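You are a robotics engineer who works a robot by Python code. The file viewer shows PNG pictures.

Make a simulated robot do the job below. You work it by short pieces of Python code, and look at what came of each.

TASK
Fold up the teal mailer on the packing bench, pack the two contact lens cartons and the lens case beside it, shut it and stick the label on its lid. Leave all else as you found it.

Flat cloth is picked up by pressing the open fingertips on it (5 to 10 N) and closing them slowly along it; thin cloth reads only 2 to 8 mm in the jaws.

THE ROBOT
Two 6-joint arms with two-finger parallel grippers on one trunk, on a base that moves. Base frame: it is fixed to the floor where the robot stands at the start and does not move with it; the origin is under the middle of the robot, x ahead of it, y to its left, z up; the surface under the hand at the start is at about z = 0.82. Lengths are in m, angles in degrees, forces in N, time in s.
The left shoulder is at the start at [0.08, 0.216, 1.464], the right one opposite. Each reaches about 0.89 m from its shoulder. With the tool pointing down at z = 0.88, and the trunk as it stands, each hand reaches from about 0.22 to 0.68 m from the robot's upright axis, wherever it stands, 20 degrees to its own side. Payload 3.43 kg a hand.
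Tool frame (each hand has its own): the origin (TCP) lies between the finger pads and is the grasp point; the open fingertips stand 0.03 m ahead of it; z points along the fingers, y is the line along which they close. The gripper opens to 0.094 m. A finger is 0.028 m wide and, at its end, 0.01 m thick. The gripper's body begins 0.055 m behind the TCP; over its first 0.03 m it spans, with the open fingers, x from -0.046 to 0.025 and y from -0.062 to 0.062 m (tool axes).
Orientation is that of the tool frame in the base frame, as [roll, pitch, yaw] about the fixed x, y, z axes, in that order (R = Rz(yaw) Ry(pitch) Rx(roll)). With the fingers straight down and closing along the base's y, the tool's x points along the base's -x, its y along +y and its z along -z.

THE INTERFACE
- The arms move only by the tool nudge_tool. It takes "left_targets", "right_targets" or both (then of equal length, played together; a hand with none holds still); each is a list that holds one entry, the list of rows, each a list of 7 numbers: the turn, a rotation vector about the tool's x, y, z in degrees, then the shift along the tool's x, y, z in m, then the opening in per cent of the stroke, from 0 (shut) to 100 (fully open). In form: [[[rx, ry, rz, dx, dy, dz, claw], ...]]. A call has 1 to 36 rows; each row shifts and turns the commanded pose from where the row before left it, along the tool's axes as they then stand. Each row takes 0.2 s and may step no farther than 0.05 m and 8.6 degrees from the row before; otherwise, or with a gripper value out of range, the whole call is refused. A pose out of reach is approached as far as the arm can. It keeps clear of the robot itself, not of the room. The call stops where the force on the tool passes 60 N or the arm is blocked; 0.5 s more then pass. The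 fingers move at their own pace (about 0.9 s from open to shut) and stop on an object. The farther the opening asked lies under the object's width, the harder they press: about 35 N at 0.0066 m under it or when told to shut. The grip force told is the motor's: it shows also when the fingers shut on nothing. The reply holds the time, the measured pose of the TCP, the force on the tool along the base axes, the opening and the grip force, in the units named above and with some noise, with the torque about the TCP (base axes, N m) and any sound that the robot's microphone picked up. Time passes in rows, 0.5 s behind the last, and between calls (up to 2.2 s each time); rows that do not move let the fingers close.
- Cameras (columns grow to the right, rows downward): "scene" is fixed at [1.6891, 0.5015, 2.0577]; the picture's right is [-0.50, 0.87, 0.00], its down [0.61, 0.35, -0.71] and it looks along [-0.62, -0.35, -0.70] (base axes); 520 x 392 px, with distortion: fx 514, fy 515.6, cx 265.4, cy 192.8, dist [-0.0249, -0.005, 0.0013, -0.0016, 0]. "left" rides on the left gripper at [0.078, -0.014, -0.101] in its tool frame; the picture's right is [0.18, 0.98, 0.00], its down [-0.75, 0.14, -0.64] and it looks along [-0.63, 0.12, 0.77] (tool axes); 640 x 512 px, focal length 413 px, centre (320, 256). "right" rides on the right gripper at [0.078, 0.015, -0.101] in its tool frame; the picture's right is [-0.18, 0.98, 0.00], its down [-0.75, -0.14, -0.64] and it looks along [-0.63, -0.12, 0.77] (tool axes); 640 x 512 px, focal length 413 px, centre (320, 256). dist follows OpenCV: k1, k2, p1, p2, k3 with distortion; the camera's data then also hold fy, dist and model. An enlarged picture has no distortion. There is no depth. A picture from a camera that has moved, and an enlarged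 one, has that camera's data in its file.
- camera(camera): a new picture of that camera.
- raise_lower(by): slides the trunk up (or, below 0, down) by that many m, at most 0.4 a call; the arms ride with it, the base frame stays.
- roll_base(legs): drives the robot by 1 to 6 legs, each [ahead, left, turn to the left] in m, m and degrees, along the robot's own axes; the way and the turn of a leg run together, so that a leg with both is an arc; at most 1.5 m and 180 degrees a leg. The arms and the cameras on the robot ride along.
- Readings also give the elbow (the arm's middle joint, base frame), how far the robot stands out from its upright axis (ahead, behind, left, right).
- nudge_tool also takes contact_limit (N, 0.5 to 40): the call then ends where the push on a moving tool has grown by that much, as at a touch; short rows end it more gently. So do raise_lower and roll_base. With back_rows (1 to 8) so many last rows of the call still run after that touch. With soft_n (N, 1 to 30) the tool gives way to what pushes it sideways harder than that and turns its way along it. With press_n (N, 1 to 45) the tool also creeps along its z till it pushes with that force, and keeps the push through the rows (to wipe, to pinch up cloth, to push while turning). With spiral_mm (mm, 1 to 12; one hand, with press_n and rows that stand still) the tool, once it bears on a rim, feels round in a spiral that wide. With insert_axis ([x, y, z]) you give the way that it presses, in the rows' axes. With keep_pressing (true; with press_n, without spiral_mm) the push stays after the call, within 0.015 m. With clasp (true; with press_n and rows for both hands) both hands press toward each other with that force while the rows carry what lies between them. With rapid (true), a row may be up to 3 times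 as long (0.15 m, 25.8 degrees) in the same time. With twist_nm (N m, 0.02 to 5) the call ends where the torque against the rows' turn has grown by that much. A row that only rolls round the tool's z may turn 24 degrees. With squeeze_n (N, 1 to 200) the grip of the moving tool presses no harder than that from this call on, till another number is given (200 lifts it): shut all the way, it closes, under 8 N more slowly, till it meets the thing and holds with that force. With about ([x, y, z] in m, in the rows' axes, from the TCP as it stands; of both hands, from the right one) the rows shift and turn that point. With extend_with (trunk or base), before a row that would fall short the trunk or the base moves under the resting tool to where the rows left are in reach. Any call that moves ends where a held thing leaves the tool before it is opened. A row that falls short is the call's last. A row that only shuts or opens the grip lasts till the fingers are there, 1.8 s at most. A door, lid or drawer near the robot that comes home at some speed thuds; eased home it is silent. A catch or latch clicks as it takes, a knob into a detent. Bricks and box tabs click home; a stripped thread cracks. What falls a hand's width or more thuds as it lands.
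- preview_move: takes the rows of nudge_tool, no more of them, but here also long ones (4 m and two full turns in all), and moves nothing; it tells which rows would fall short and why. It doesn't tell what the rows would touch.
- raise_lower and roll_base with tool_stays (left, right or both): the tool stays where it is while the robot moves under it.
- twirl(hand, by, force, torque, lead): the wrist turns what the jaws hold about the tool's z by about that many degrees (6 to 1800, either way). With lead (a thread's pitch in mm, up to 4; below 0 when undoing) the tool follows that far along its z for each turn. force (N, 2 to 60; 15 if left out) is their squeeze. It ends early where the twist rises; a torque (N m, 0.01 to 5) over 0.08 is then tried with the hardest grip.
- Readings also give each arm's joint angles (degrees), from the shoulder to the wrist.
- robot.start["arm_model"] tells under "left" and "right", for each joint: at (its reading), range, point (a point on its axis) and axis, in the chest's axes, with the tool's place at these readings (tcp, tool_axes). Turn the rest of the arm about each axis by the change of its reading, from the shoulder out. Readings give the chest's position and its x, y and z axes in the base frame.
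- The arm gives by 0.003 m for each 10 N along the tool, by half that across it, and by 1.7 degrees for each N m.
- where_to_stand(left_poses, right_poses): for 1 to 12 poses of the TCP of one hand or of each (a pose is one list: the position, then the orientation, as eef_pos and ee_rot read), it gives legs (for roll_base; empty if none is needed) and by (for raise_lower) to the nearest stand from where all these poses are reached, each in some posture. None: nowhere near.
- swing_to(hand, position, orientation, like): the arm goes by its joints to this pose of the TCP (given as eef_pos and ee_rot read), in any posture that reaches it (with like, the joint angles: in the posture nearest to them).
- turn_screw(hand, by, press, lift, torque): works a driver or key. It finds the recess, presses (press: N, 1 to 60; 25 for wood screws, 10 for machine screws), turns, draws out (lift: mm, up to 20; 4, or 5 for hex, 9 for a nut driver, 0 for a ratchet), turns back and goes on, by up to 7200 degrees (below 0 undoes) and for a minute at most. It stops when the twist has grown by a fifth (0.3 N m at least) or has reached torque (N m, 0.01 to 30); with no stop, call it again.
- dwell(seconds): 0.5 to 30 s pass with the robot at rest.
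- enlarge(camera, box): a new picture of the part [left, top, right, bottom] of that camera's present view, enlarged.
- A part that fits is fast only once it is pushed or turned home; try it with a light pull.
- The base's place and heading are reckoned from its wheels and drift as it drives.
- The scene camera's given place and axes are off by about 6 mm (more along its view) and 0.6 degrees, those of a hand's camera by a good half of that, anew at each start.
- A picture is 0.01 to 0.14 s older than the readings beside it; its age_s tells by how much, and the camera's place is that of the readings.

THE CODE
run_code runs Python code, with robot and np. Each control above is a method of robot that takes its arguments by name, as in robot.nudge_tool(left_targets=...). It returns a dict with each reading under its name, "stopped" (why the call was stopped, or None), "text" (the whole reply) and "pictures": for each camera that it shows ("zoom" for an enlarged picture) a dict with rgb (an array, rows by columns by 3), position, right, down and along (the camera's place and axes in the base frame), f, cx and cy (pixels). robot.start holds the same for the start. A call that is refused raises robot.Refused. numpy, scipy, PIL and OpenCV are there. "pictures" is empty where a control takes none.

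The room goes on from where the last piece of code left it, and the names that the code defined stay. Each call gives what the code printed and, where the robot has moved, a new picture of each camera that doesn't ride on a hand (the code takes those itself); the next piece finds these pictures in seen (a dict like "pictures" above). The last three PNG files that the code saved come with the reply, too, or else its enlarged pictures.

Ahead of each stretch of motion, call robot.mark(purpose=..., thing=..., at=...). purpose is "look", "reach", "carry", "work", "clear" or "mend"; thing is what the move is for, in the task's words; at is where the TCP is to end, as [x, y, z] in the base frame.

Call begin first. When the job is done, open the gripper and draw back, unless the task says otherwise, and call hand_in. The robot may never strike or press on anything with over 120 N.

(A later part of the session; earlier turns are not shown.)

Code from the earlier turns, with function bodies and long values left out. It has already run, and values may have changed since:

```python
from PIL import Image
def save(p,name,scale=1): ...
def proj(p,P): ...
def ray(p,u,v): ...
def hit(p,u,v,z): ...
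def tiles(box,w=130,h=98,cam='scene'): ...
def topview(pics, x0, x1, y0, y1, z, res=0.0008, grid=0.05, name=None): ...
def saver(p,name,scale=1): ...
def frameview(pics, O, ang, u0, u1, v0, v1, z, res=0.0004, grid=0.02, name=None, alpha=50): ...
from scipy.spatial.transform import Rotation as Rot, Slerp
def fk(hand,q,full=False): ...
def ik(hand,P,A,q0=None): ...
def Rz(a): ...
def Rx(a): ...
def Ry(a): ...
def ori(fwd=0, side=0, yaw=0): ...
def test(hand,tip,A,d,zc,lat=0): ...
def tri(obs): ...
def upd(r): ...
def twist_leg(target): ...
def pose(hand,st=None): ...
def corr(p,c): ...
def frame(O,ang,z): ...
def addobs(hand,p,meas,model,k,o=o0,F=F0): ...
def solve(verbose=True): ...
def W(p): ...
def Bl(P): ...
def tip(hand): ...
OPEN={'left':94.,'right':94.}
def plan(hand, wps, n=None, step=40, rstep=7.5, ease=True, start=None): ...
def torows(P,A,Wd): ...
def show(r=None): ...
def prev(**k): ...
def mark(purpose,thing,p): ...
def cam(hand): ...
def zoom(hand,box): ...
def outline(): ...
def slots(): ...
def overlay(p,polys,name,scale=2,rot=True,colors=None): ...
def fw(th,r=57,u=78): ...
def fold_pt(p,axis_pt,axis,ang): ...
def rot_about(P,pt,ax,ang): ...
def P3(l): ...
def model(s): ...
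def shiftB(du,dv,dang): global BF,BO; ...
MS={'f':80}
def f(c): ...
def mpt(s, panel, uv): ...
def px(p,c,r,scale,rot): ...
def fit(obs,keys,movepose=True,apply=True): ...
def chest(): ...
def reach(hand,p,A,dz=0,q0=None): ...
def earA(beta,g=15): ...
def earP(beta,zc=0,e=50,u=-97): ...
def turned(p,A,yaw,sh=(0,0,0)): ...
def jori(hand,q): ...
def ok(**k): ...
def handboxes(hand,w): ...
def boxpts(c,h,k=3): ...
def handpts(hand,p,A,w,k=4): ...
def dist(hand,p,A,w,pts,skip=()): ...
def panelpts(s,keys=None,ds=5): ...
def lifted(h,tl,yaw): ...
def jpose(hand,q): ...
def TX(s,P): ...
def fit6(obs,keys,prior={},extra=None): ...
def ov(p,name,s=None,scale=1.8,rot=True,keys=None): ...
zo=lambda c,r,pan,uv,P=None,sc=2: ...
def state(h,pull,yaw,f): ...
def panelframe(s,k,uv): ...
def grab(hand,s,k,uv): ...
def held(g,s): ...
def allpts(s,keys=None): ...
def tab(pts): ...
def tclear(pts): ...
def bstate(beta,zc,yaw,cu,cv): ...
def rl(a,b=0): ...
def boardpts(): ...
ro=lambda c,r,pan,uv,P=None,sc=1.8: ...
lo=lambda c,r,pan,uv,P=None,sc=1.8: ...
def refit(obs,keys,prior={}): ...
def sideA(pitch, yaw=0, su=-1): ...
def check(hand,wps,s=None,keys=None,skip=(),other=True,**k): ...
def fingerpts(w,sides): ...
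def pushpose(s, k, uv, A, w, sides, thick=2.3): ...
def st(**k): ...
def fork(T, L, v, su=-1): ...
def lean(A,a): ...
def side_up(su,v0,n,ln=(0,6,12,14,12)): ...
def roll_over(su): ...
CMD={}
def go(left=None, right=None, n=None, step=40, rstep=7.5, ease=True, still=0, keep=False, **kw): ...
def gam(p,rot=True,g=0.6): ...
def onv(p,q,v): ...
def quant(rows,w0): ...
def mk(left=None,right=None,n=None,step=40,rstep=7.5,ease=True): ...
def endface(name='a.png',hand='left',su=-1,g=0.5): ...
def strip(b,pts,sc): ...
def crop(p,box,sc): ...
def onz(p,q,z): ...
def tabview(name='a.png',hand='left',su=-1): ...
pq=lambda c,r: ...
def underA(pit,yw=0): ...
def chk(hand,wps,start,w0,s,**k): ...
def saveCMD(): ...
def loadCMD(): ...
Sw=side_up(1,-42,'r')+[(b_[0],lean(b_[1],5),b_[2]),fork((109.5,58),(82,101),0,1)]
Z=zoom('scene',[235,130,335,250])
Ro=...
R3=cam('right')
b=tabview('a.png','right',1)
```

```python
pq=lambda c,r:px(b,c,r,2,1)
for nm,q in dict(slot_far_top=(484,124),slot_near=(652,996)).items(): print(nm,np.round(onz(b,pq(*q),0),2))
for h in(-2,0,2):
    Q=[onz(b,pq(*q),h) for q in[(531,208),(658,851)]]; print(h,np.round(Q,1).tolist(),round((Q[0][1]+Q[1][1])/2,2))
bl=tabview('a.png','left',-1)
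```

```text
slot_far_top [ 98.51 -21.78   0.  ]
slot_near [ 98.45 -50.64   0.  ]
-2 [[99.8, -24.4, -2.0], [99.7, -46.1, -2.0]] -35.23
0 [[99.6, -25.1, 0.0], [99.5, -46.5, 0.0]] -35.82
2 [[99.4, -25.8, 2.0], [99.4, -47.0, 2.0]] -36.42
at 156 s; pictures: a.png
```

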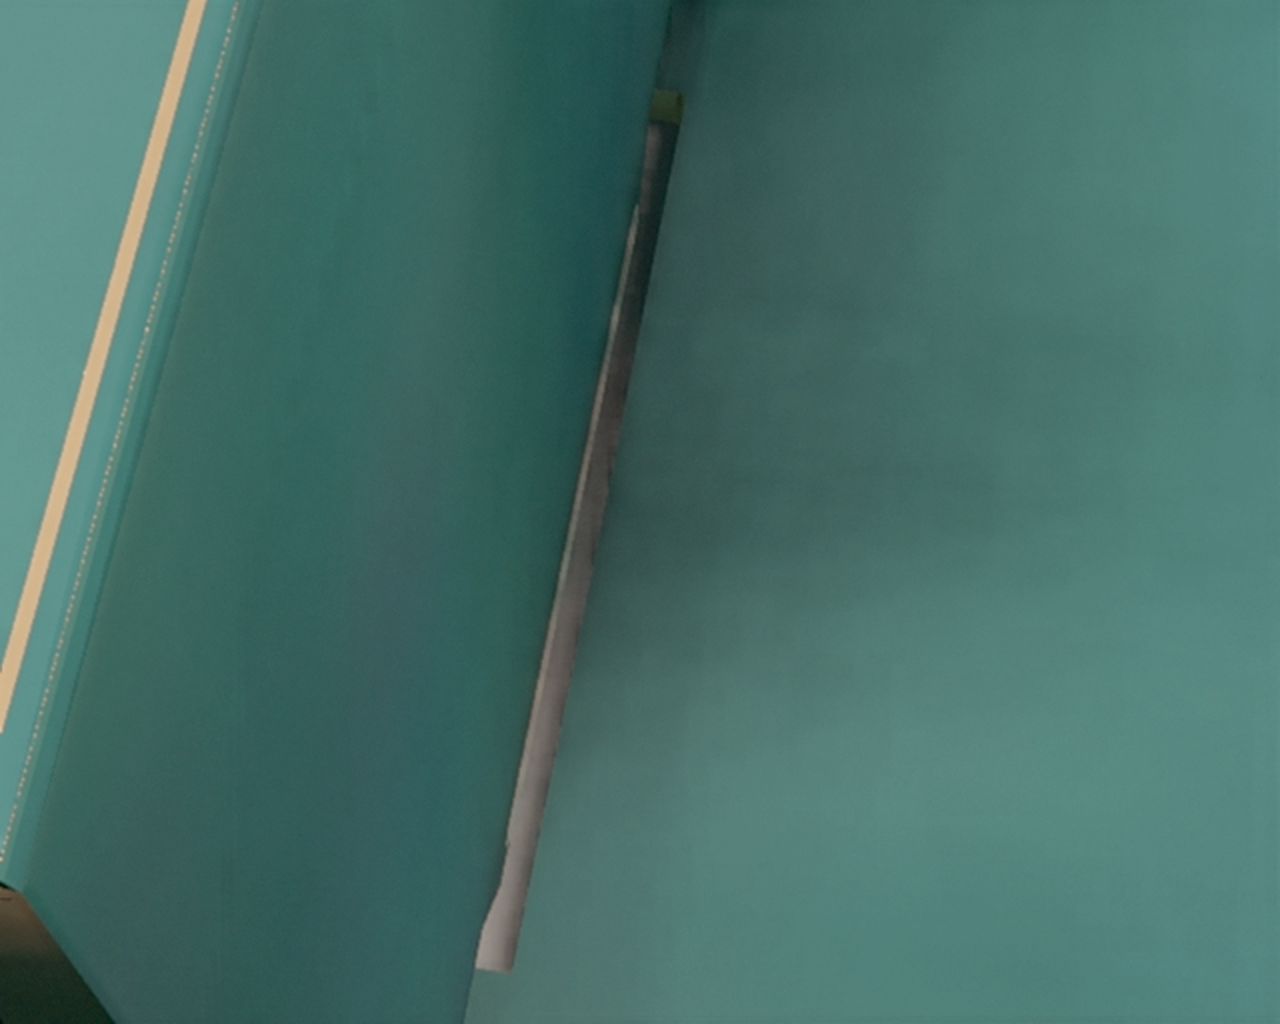

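```python
A=ori(30)
wp=[((104.5,1,15),ori(2),12.6),((104.5,9,16),ori(16),12.6),((104.5,19,16),A,12.6),((104.5,21,-8),A,12.6)]
check('right',wp[:3],keys=['b','lid','wr','f','base'],step=8,rstep=6)
mark('work','teal mailer right side wall',(104.5,21,7))
a=mk(right=wp,step=8,rstep=6); rows=[r_[:6]+[12.6/.94] for r_ in a['right_targets'][0]]; rows=rows+[[0,0,0,0,0,0,26/.94]]*2
r=upd(robot.nudge_tool(right_targets=[rows])); OPEN['right']=26; CMD['right']=(np.array(wp[-1][0],float),A); show(r)
if r['stopped']: CMD.pop('right')
b=endface('b.png','right',1); R3=cam('right'); Image.fromarray(gam(R3,g=0.7)).resize((1152,922),Image.LANCZOS).save('c.png')
```

```text
right box [(14, 'finger'), (14, 'finger'), (14, 'finger'), (12, 'finger'), (11, 'finger'), (10, 'finger'), (9, 'finger')]
   board 143 bench 11 other hand (85, 'body')
time: 158.6 | right joints allow a turn about the tool's z of: [140.0, -200.0] | heard: click, click | stopped: None
  left tip [-105.7    0.9   14.3] z [-0.005  0.009 -1.   ] y [-1.     0.01   0.005] w 12.9 grip 27.7 F [-0.8  5.8 19.4] T [0.   0.07 0.08]
  right tip [103.3  18.7   8.1] z [-0.002  0.468 -0.884] y [-1.    -0.001  0.002] w 26.2 grip 0.0 F [ 3.5 -4.7 40.2] T [-1.8   0.1  -0.04]
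at 159 s; pictures: scene, b.png, c.png
```

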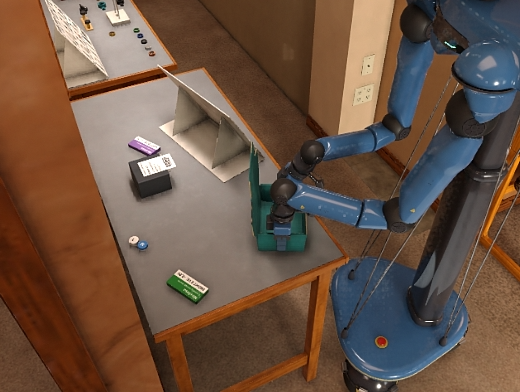

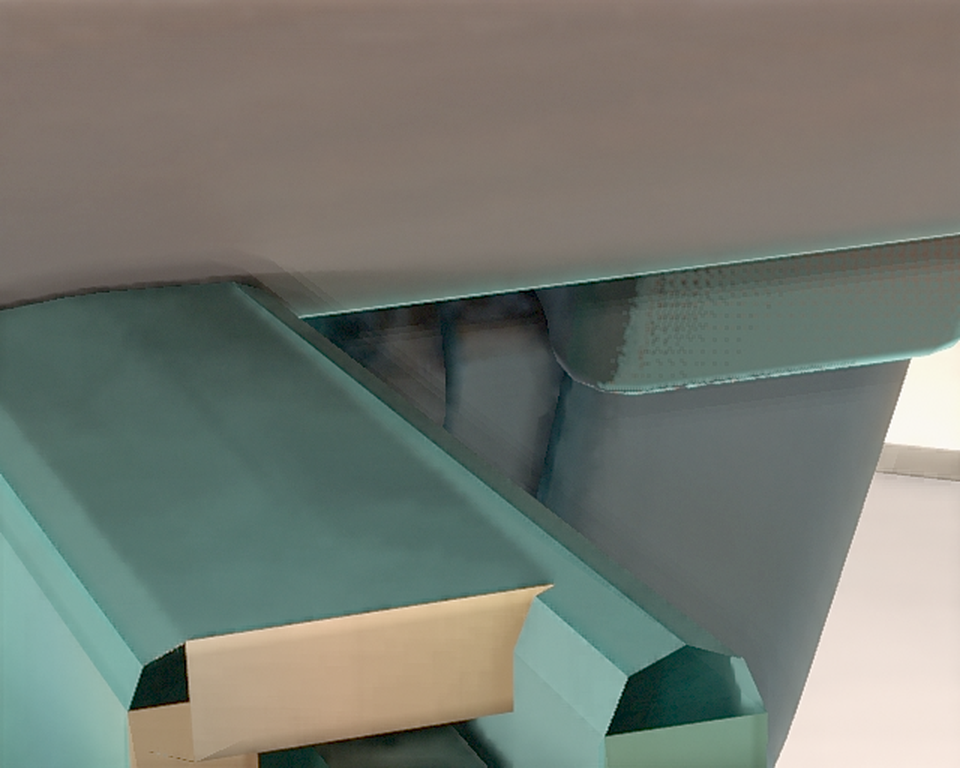

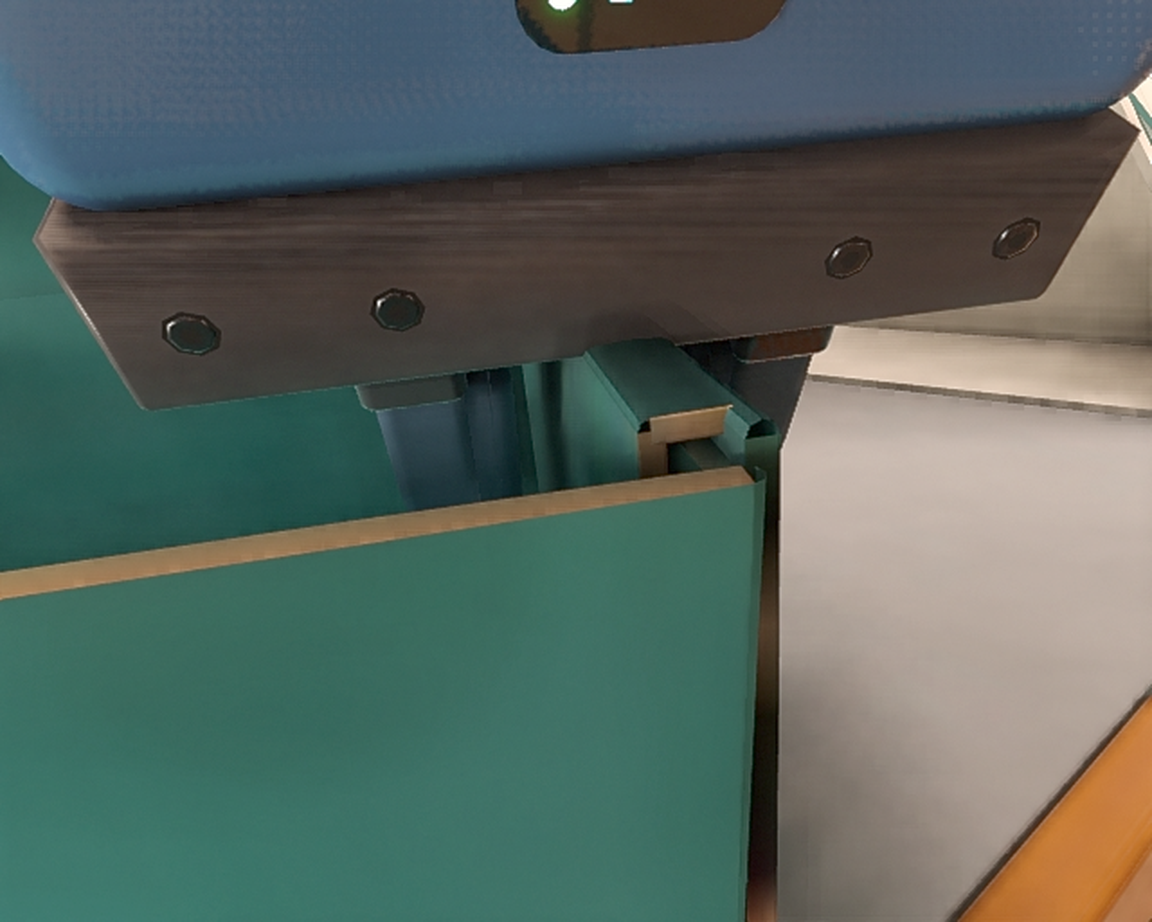

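```python
b=tabview('a.png','left',-1); pq=lambda c,r:px(b,c,r,2,1)
im=np.array(Image.open('a.png'))
Image.fromarray(np.hstack([im[40:290,560:760],im[760:1010,420:620]])).resize((1200,750),Image.LANCZOS).save('b.png')
e=endface('c.png')
```

```text
at 159 s; pictures: a.png, b.png, c.png
```

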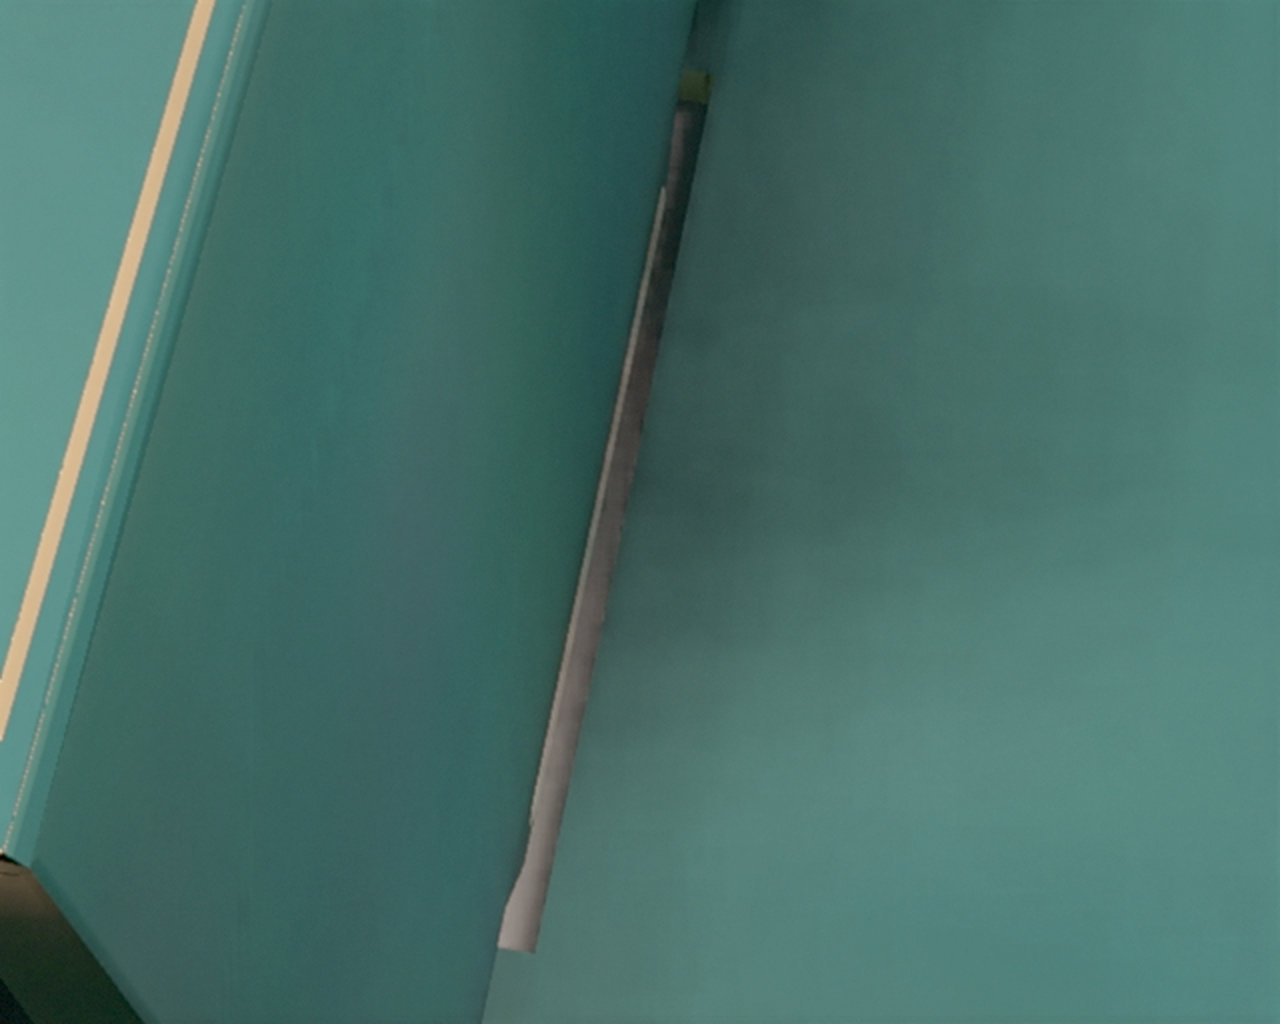

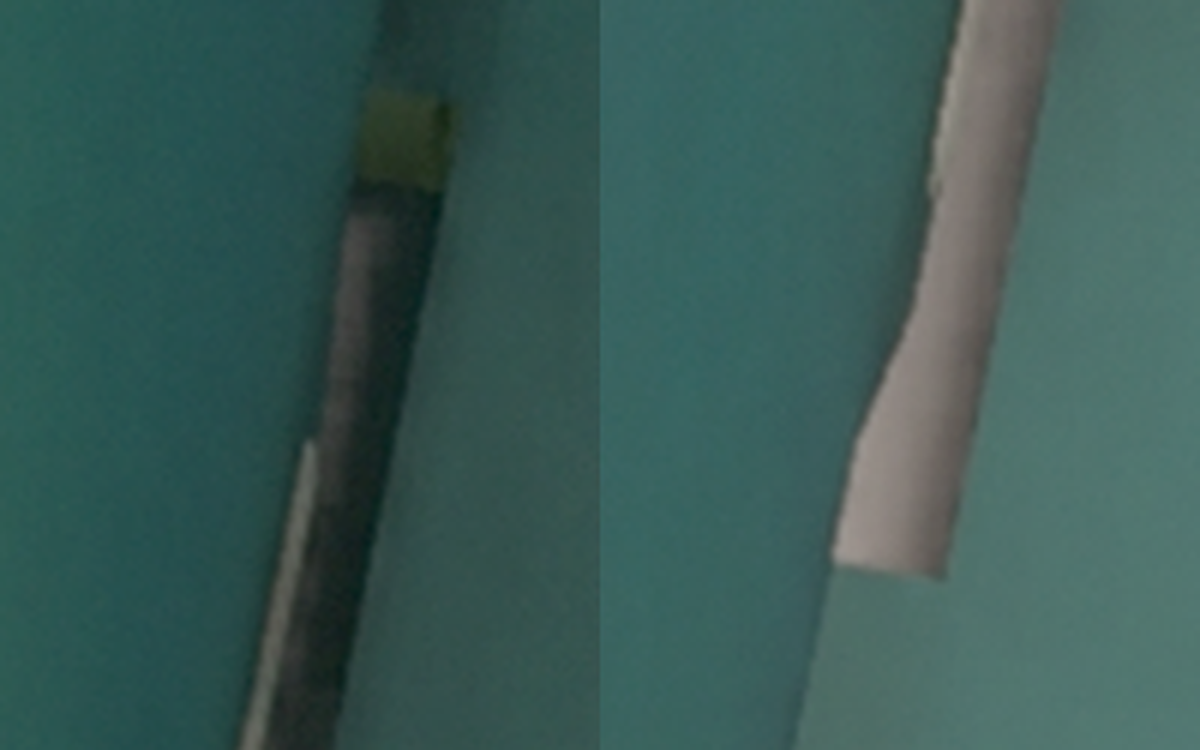

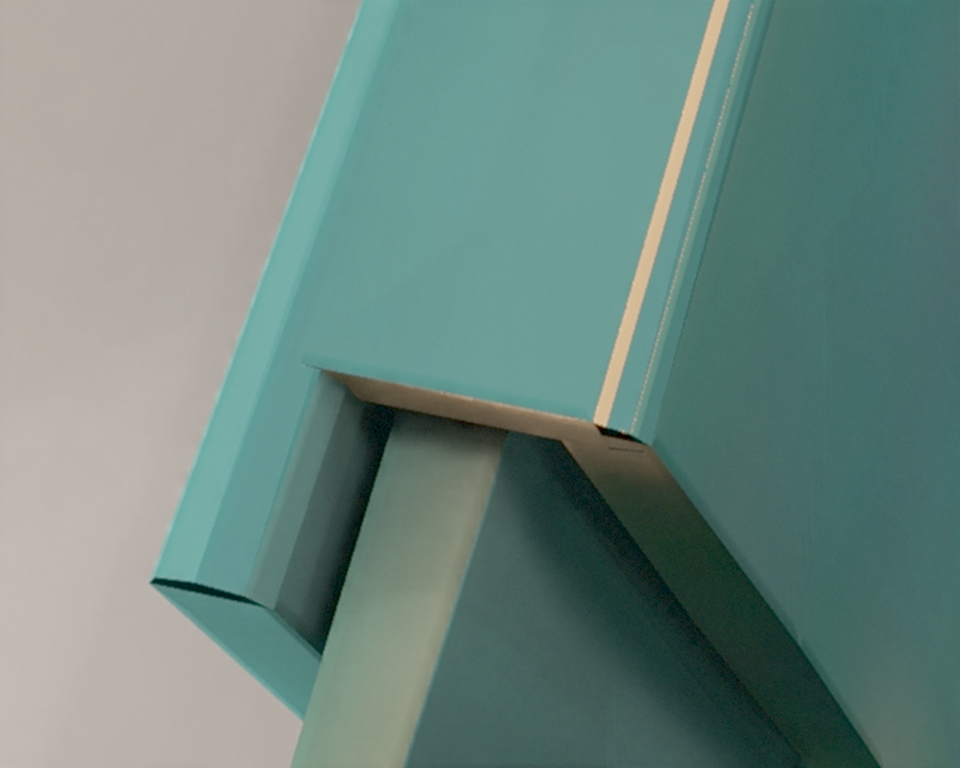

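```python
def tabh(b,far,near,l0,l1):
    pq=lambda q:px(b,q[0],q[1],2,1); c=(onz(b,pq(far),0)[1]+onz(b,pq(near),0)[1])/2
    f=lambda h:(onz(b,pq(l0),h)[1]+onz(b,pq(l1),h)[1])/2-c
    return round(-f(0)/(f(1)-f(0)),2)
print('left h',tabh(b,(711,74),(535,953),(663,186),(531,828)))
mark('clear','teal mailer right side wall',(106,0,50))
r=go(right=[((104.5,21,18),ori(28),26),((105,4,34),ori(6),26)],step=20)
br=tabview('a.png','right',1); e=endface('c.png','right',1)
```

```text
left h -1.28
time: 160.8 | right joints allow a turn about the tool's z of: [150.0, -190.0] | stopped: None
  left tip [-105.7    0.9   14.3] z [-0.005  0.009 -1.   ] y [-1.     0.01   0.005] w 12.9 grip 28.0 F [-1.6 -1.4 21.9] T [0.43 0.03 0.09]
  right tip [104.6   3.3  30.7] z [-0.     0.101 -0.995] y [-1.    -0.001 -0.   ] w 26.2 grip 0.0 F [ 0.1  1.2 -0.6] T [-0.01 -0.02  0.  ]
at 161 s; pictures: scene, a.png, c.png
```

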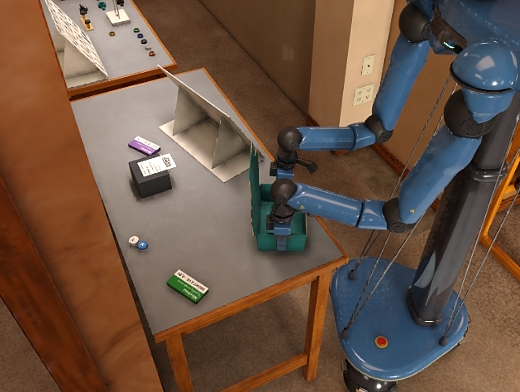

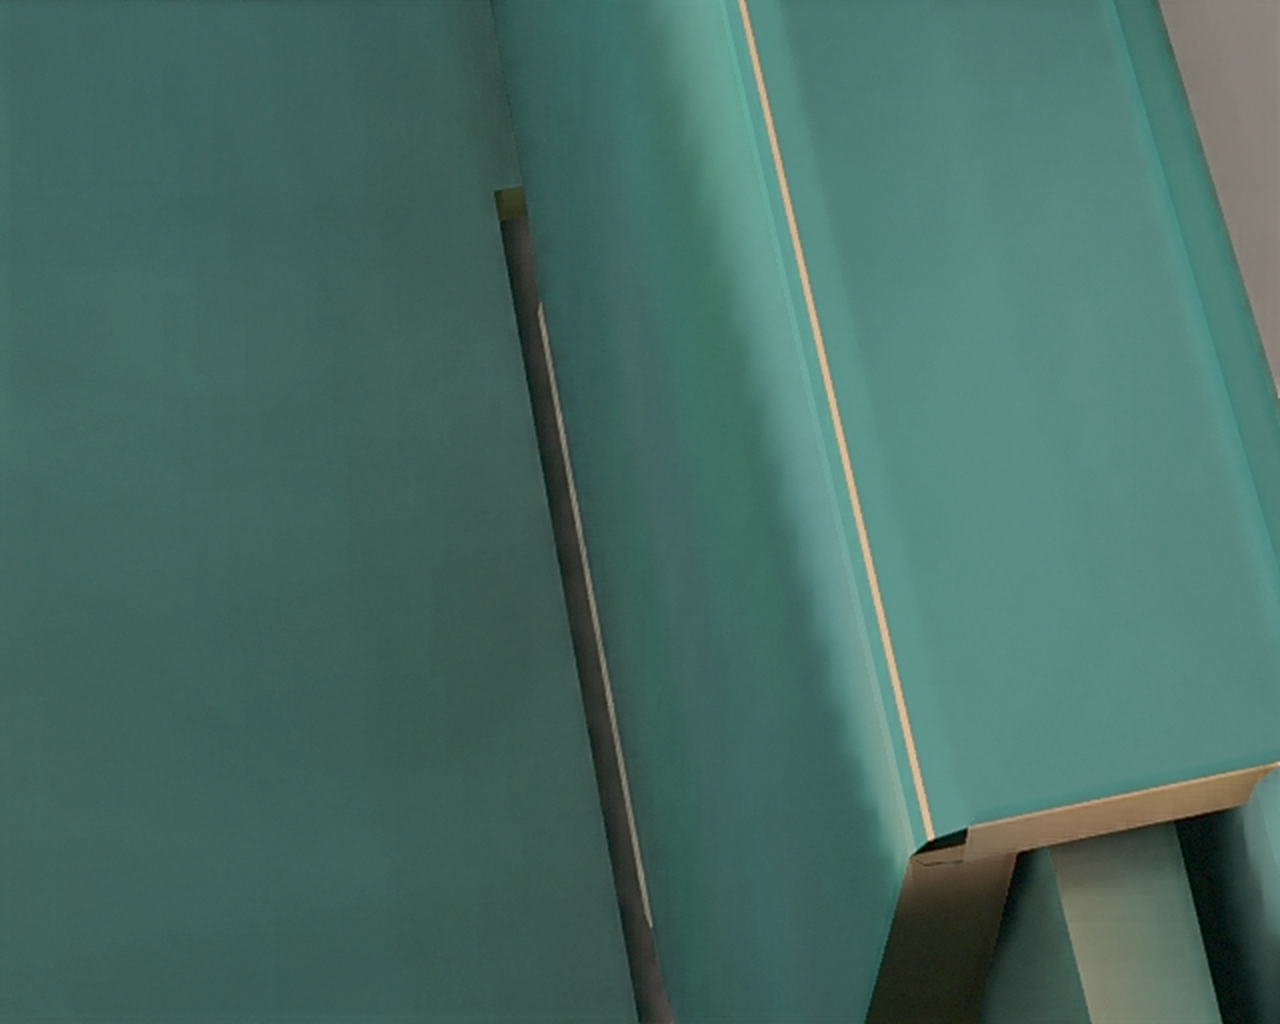

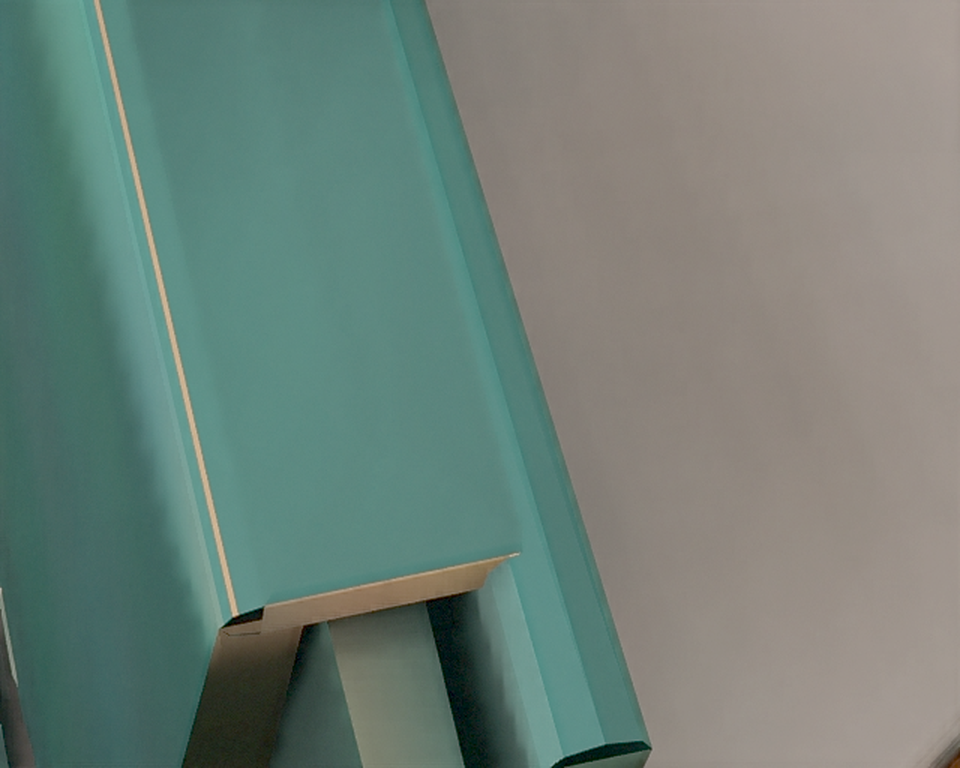

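```python
p=cam('right'); c=proj(p,W([101,-38,0])); print(c)
br=zoom('right',[c[0]-70,max(0,c[1]-56),c[0]+70,max(0,c[1]-56)+112]); Image.fromarray(gam(br,g=0.6)).resize((1280,1024),Image.LANCZOS).save('a.png')
Z=zoom('scene',[235,130,335,260]); ov(Z,'b.png',scale=2,rot=False)
```

```text
[307.00309276  45.68815515]
at 161 s; pictures: a.png, b.png
```

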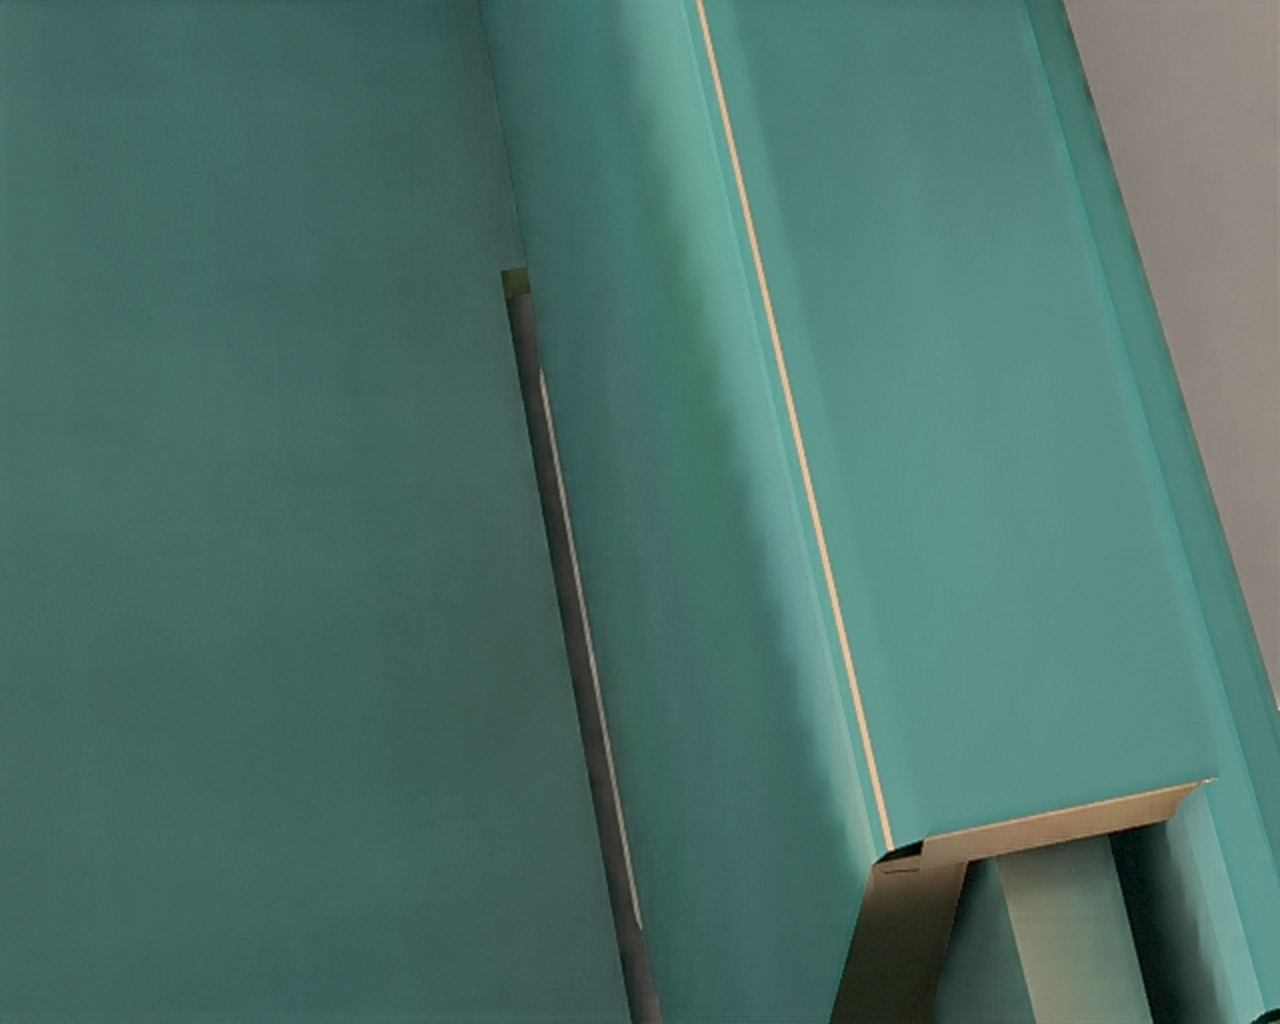

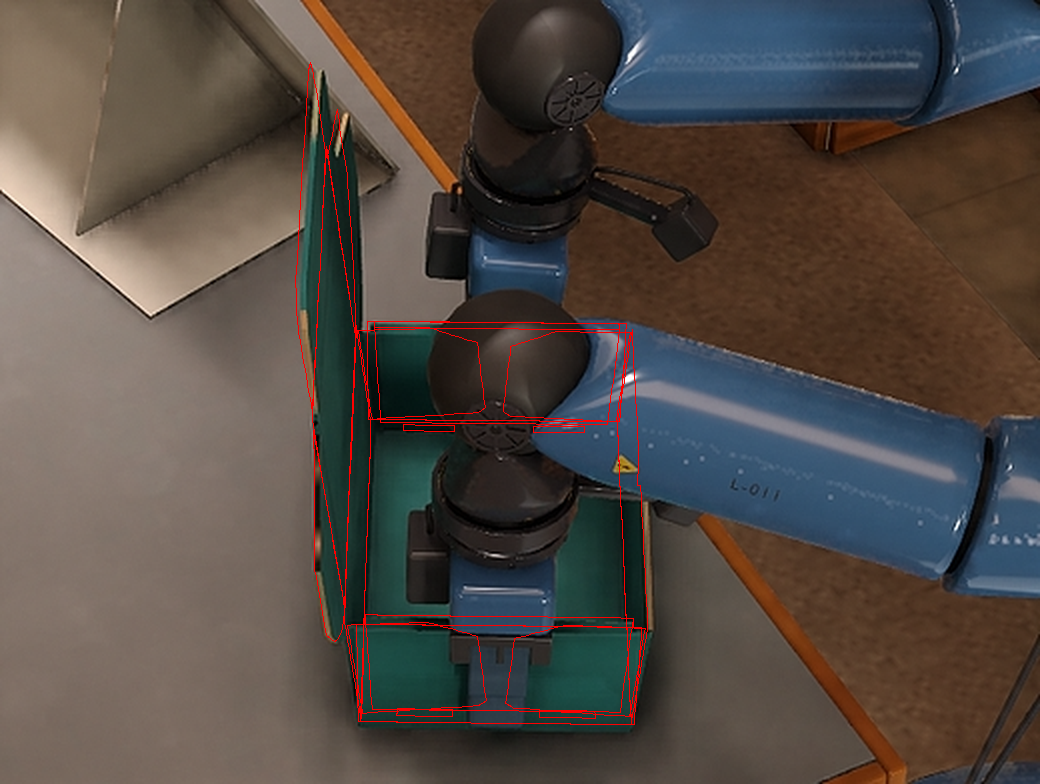

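```python
def tabh2(b,far,l0,l1):
    pq=lambda q:px(b,q[0],q[1],2,1); c=onz(b,pq(far),0)[1]-14.5
    f=lambda h:(onz(b,pq(l0),h)[1]+onz(b,pq(l1),h)[1])/2-c
    return round(-f(0)/(f(1)-f(0)),2), round(onz(b,pq(l0),0)[1]-onz(b,pq(l1),0)[1],1)
print('right',tabh2(br,(500,271),(540,368),(641,931)))
print('left',tabh2(b,(711,74),(663,186),(531,828)), onz(b,px(b,711,74,2,1),0),onz(b,px(b,535,953,2,1),0))
```

```text
right (np.float64(-1.15), np.float64(21.2))
left (np.float64(-1.69), np.float64(21.4)) [-101.22318627  -20.70536534    0.        ] [-101.36431586  -49.95030756    0.        ]
at 161 s; pictures: none, as the robot has not moved
```

```python
MS.update(b=85,f=86,tl=88,il=92,tr=90,ir=90)
def handA(pit,yw,su): # camera below; yw>0 turns the fingers toward the lid
    return sideA(pit,-su*yw,su)@Rz(180)
def wingpath(su,tab_):
    n='r' if su>0 else 'l'; hand='right' if su>0 else 'left'; out=[]
    for ph,ld,pit,yw,w,r_ in tab_:
        A=handA(pit,yw,su); side=1 if A[1,1]>0 else -1; s=st(**{'w'+n:ph,'lid':ld})
        p=pushpose(s,'w'+n,(su*(97+r_),144.5+62),A,w,[side] if w>0 else [-1,1]); out.append((p,A,w))
        print(ph,np.round(p,1),dist(hand,p,A,w,allpts(s,['b','lid','flap','f','s'+n,'t'+n])),dist(hand,p,A,w,allpts(s,['w'+n]),skip=['finger']),dist(hand,p,A,w,boardpts()),reach(hand,p,A))
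    return out
WL=wingpath(-1,[(0,0,35,10,44,50),(28,5,35,12,36,50),(55,5,35,14,20,48),(80,3,35,16,0,46),(105,1,35,19,0,44),(128,0,35,22,0,44)])
WR=wingpath(1,[(0,0,35,20,60,50),(28,5,35,18,48,50),(55,5,35,16,26,48),(80,3,35,16,0,46),(105,1,35,19,0,44),(128,0,35,22,0,44)])
```

```text
0 [-142.5   67.4  135.9] (41, 'finger') (45, 'body') (385, 'finger') [  15   19   84   57 -105  -85] e0 elbow [-226 -266  240] wrist [-332   34  271]
28 [-140.5   38.   137.2] (41, 'finger') (49, 'body') (391, 'finger') [  17   13   92   57 -105  -83] e0 elbow [-217 -298  227] wrist [-329   -2  272]
55 [-129.8   28.7  137.2] (39, 'finger') (55, 'body') (385, 'finger') [  16   10   96   57 -104  -80] e0 elbow [-210 -315  221] wrist [-317  -18  272]
80 [-117.    34.6  138.7] (35, 'finger') (63, 'body') (372, 'finger') [  14    9   97   56 -101  -78] e0 elbow [-205 -318  220] wrist [-302  -18  273]
105 [-95.8  34.8 140.2] (34, 'finger') (68, 'box') (353, 'finger') [ 11   7 100  55 -97 -74] e0 elbow [-197 -331  216] wrist [-278  -28  275]
128 [-78.6  39.7 140.6] (30, 'finger') (56, 'body') (335, 'finger') [  8   5 102  54 -92 -70] e0 elbow [-191 -339  214] wrist [-257  -32  275]
0 [135.4  63.9 135.7] (42, 'finger') (44, 'body') (45, 'body') [ 13   5 102  54 -91 -70] e0 elbow [ 265 -312  213] wrist [316  -2 270]
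28 [136.1  32.2 137.2] (42, 'finger') (48, 'body') (71, 'body') [ 14   1 107  54 -94 -71] e0 elbow [ 262 -336  210] wrist [319 -27 272]
55 [128.4  25.9 137.2] (39, 'finger') (54, 'body') (77, 'body') [ 14   1 107  55 -95 -72] e0 elbow [ 261 -336  210] wrist [313 -27 272]
80 [117.   34.6 138.7] (35, 'finger') (63, 'body') (74, 'body') [ 12   2 106  54 -94 -71] e0 elbow [ 261 -329  211] wrist [302 -18 273]
105 [ 95.8  34.8 140.2] (34, 'finger') (68, 'box') (88, 'body') [  8   0 108  52 -89 -66] e0 elbow [ 257 -340  209] wrist [278 -28 275]
128 [ 78.6  39.7 140.6] (30, 'finger') (56, 'body') (97, 'body') [  4  -1 109  50 -84 -62] e0 elbow [ 254 -345  209] wrist [257 -32 275]
at 161 s; pictures: none, as the robot has not moved
```

```python
WL=wingpath(-1,[(0,0,35,10,44,50),(28,5,35,12,42,50),(55,5,35,14,34,48),(80,3,35,16,18,47),(105,1,35,19,0,44),(128,0,35,22,0,44)])
def mixA(A,B,t): return Slerp([0,1],Rot.from_matrix([A,B]))(t).as_matrix()
A1=WL[0][1]
Lw=[((-106.3,0,22),ori(2),26),((-106.5,-2,60),ori(5),28),((-112,-4,96),mixA(ori(8),A1,.12),30),((-165,15,128),mixA(ori(8),A1,.6),38),((-186,58,140),mixA(ori(8),A1,.93),44),((-172,73,140),A1,44),(WL[0][0]+[0,6,0],A1,44)]
check('left',Lw[1:],step=30,start=(np.array(Lw[0][0],float),Lw[0][1])); print(CMD)
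ok(left=Lw,step=30)
```

```text
0 [-142.5   67.4  135.9] (41, 'finger') (45, 'body') (385, 'finger') [  15   19   84   57 -105  -85] e0 elbow [-226 -266  240] wrist [-332   34  271]
28 [-139.9   35.   137.2] (41, 'finger') (49, 'body') (391, 'finger') [  17   12   92   57 -106  -82] e0 elbow [-216 -301  226] wrist [-328   -5  272]
55 [-128.1   22.   137.2] (39, 'finger') (55, 'body') (385, 'finger') [  16    9   97   57 -104  -80] e0 elbow [-208 -321  219] wrist [-315  -25  272]
80 [-112.7   21.   138.7] (39, 'finger') (63, 'body') (372, 'finger') [  14    7  100   57 -101  -77] e0 elbow [-201 -331  216] wrist [-298  -32  273]
105 [-95.8  34.8 140.2] (34, 'finger') (68, 'box') (353, 'finger') [ 11   7 100  55 -97 -74] e0 elbow [-197 -331  216] wrist [-278  -28  275]
128 [-78.6  39.7 140.6] (30, 'finger') (56, 'body') (335, 'finger') [  8   5 102  54 -92 -70] e0 elbow [-191 -339  214] wrist [-257  -32  275]
left box [(0, 'finger'), (4, 'finger'), (10, 'finger'), (12, 'finger'), (22, 'finger'), (29, 'finger'), (36, 'finger'), (44, 'finger'), (46, 'finger'), (40, 'finger'), (35, 'finger'), (29, 'finger'), (25, 'finger'), (21, 'finger'), (16, 'finger'), (12, 'finger'), (8, 'finger')]
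   board 316 bench 24 other hand (87, 'body')
{'left': (array([-107.56883505,   -4.33791333,    5.        ]), array([[-0.01136316, -0.99993544,  0.        ],
       [-0.99993544,  0.01136316,  0.        ],
       [ 0.        ,  0.        , -1.        ]]))}
every row is in reach
at 161 s; pictures: scene
```

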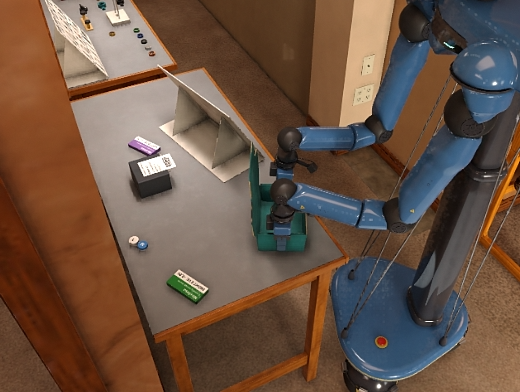

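```python
mark('reach','teal mailer right side wall',(104.3,0,16))
go(right=[((104.3,0,17),ori(1),21),((104.3,0,11),ori(),8)],n=3,ease=False,keep=True)
Lw=[((-107,-3,15),ori(),26)]+Lw[1:]
a=mk(left=Lw,step=30); rows=a['left_targets'][0]
for r_ in rows: r_[6]=max(r_[6],26/.94)
rows=[[0,0,0,0,0,0,26/.94]]+rows
mark('reach','teal mailer lid, left wing',Lw[-1][0])
r=upd(robot.nudge_tool(left_targets=[rows])); OPEN['left']=rows[-1][6]*.94; CMD.pop('left'); show(r)
L3=cam('left'); ov(L3,'l.png'); Z=zoom('scene',[225,140,335,270]); ov(Z,'a.png',scale=2,rot=False)
```

```text
time: 162.0 | right joints allow a turn about the tool's z of: [150.0, -190.0] | stopped: None
  left tip [-105.6    0.9   14.3] z [-0.002  0.009 -1.   ] y [-1.     0.006  0.002] w 12.9 grip 27.4 F [ 0.1  2.7 20.2] T [-0.01 -0.    0.11]
  right tip [102.9   0.9  19.3] z [ 0.    0.01 -1.  ] y [-1.     0.001 -0.   ] w 13.2 grip 27.8 F [-1.3 -4.2 16.8] T [0.11 0.06 0.  ]
time: 167.3 | left joints allow a turn about the tool's z of: [80.0, -250.0] | stopped: None
  left tip [-138.9   74.9  137.8] z [ 0.806  0.145 -0.574] y [-0.175  0.985  0.003] w 44.1 grip 0.1 F [ 0.2 -0.   0.2] T [0.01 0.02 0.05]
  right tip [102.9   1.5  19.3] z [ 0.002  0.009 -1.   ] y [-1.     0.001 -0.002] w 13.2 grip 27.1 F [ 0.2 -5.  17.9] T [ 0.29  0.03 -0.08]
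at 167 s; pictures: scene, l.png, a.png
```

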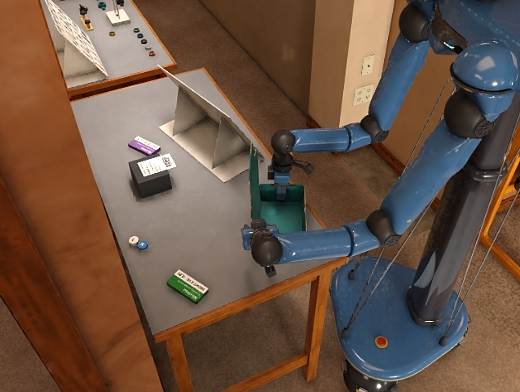

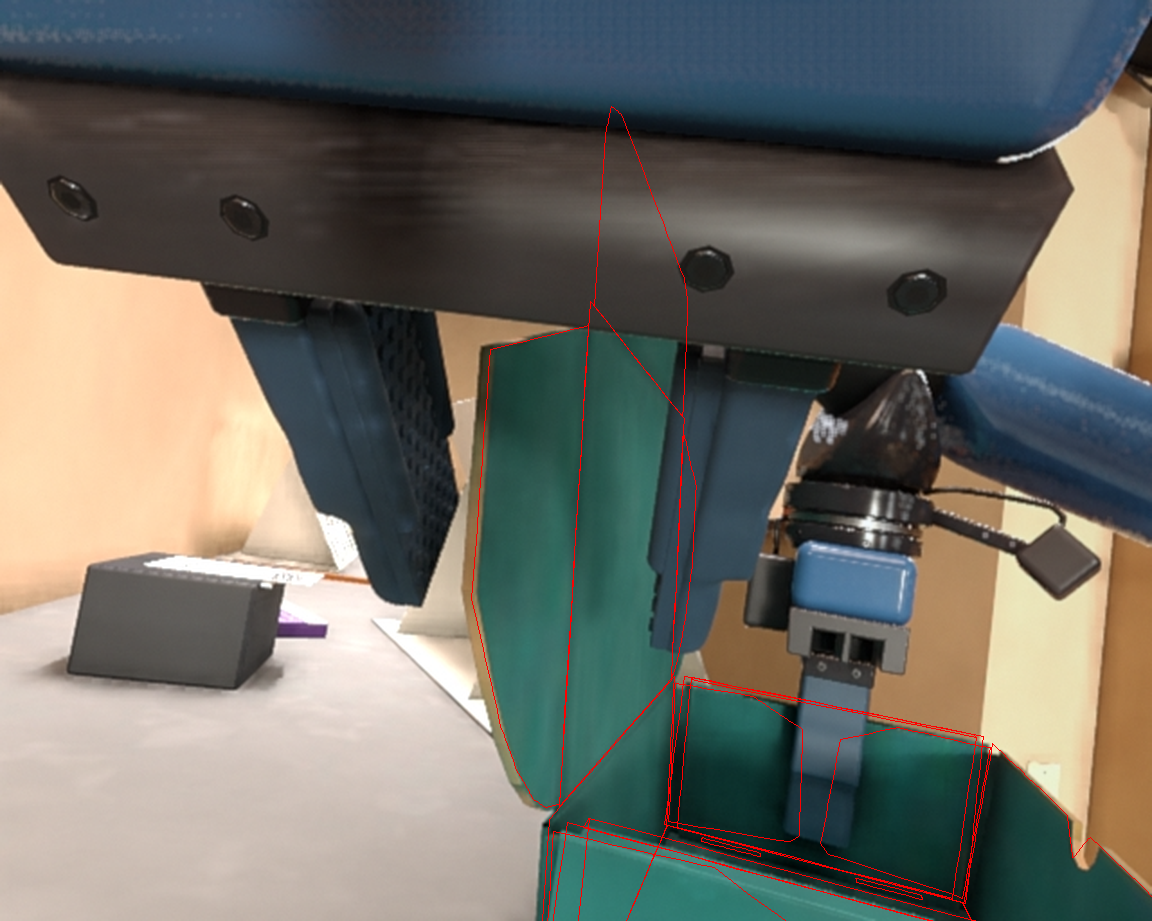

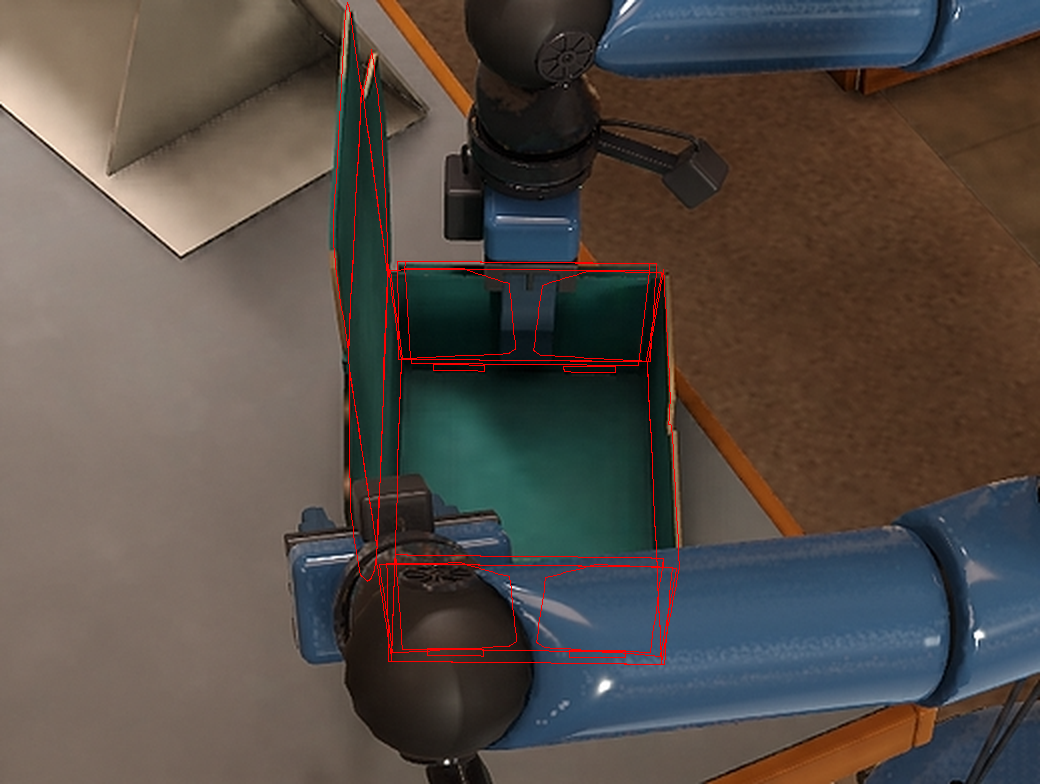

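```python
PR1=zoom('left',[440,115,620,259]); Image.fromarray(gam(PR1,g=0.9)).resize((1280,1024),Image.LANCZOS).save('b.png')
if ok(left=WL,step=15):
    mark('work','teal mailer lid, left wing',WL[-1][0])
    go(left=WL,step=15,still=1); MS.update(wl=128)
L3=cam('left'); ov(L3,'l.png'); Z=zoom('scene',[225,140,335,270]); ov(Z,'a.png',scale=2,rot=False)
```

```text
every row is in reach
time: 169.5 | left joints allow a turn about the tool's z of: [100.0, -240.0] | stopped: None
  left tip [-90.5  41.7 143.9] z [ 0.737  0.356 -0.575] y [-0.422  0.906  0.02 ] w 20.7 grip 35.4 F [-22.    2.1   6.2] T [0.37 0.26 1.37]
  right tip [108.    1.9  19.8] z [-0.017  0.02  -1.   ] y [-0.999  0.036  0.017] w 15.0 grip 33.8 F [19.6 -3.1 17.9] T [ 0.45  0.81 -1.  ]
at 170 s; pictures: scene, b.png, l.png, a.png
```

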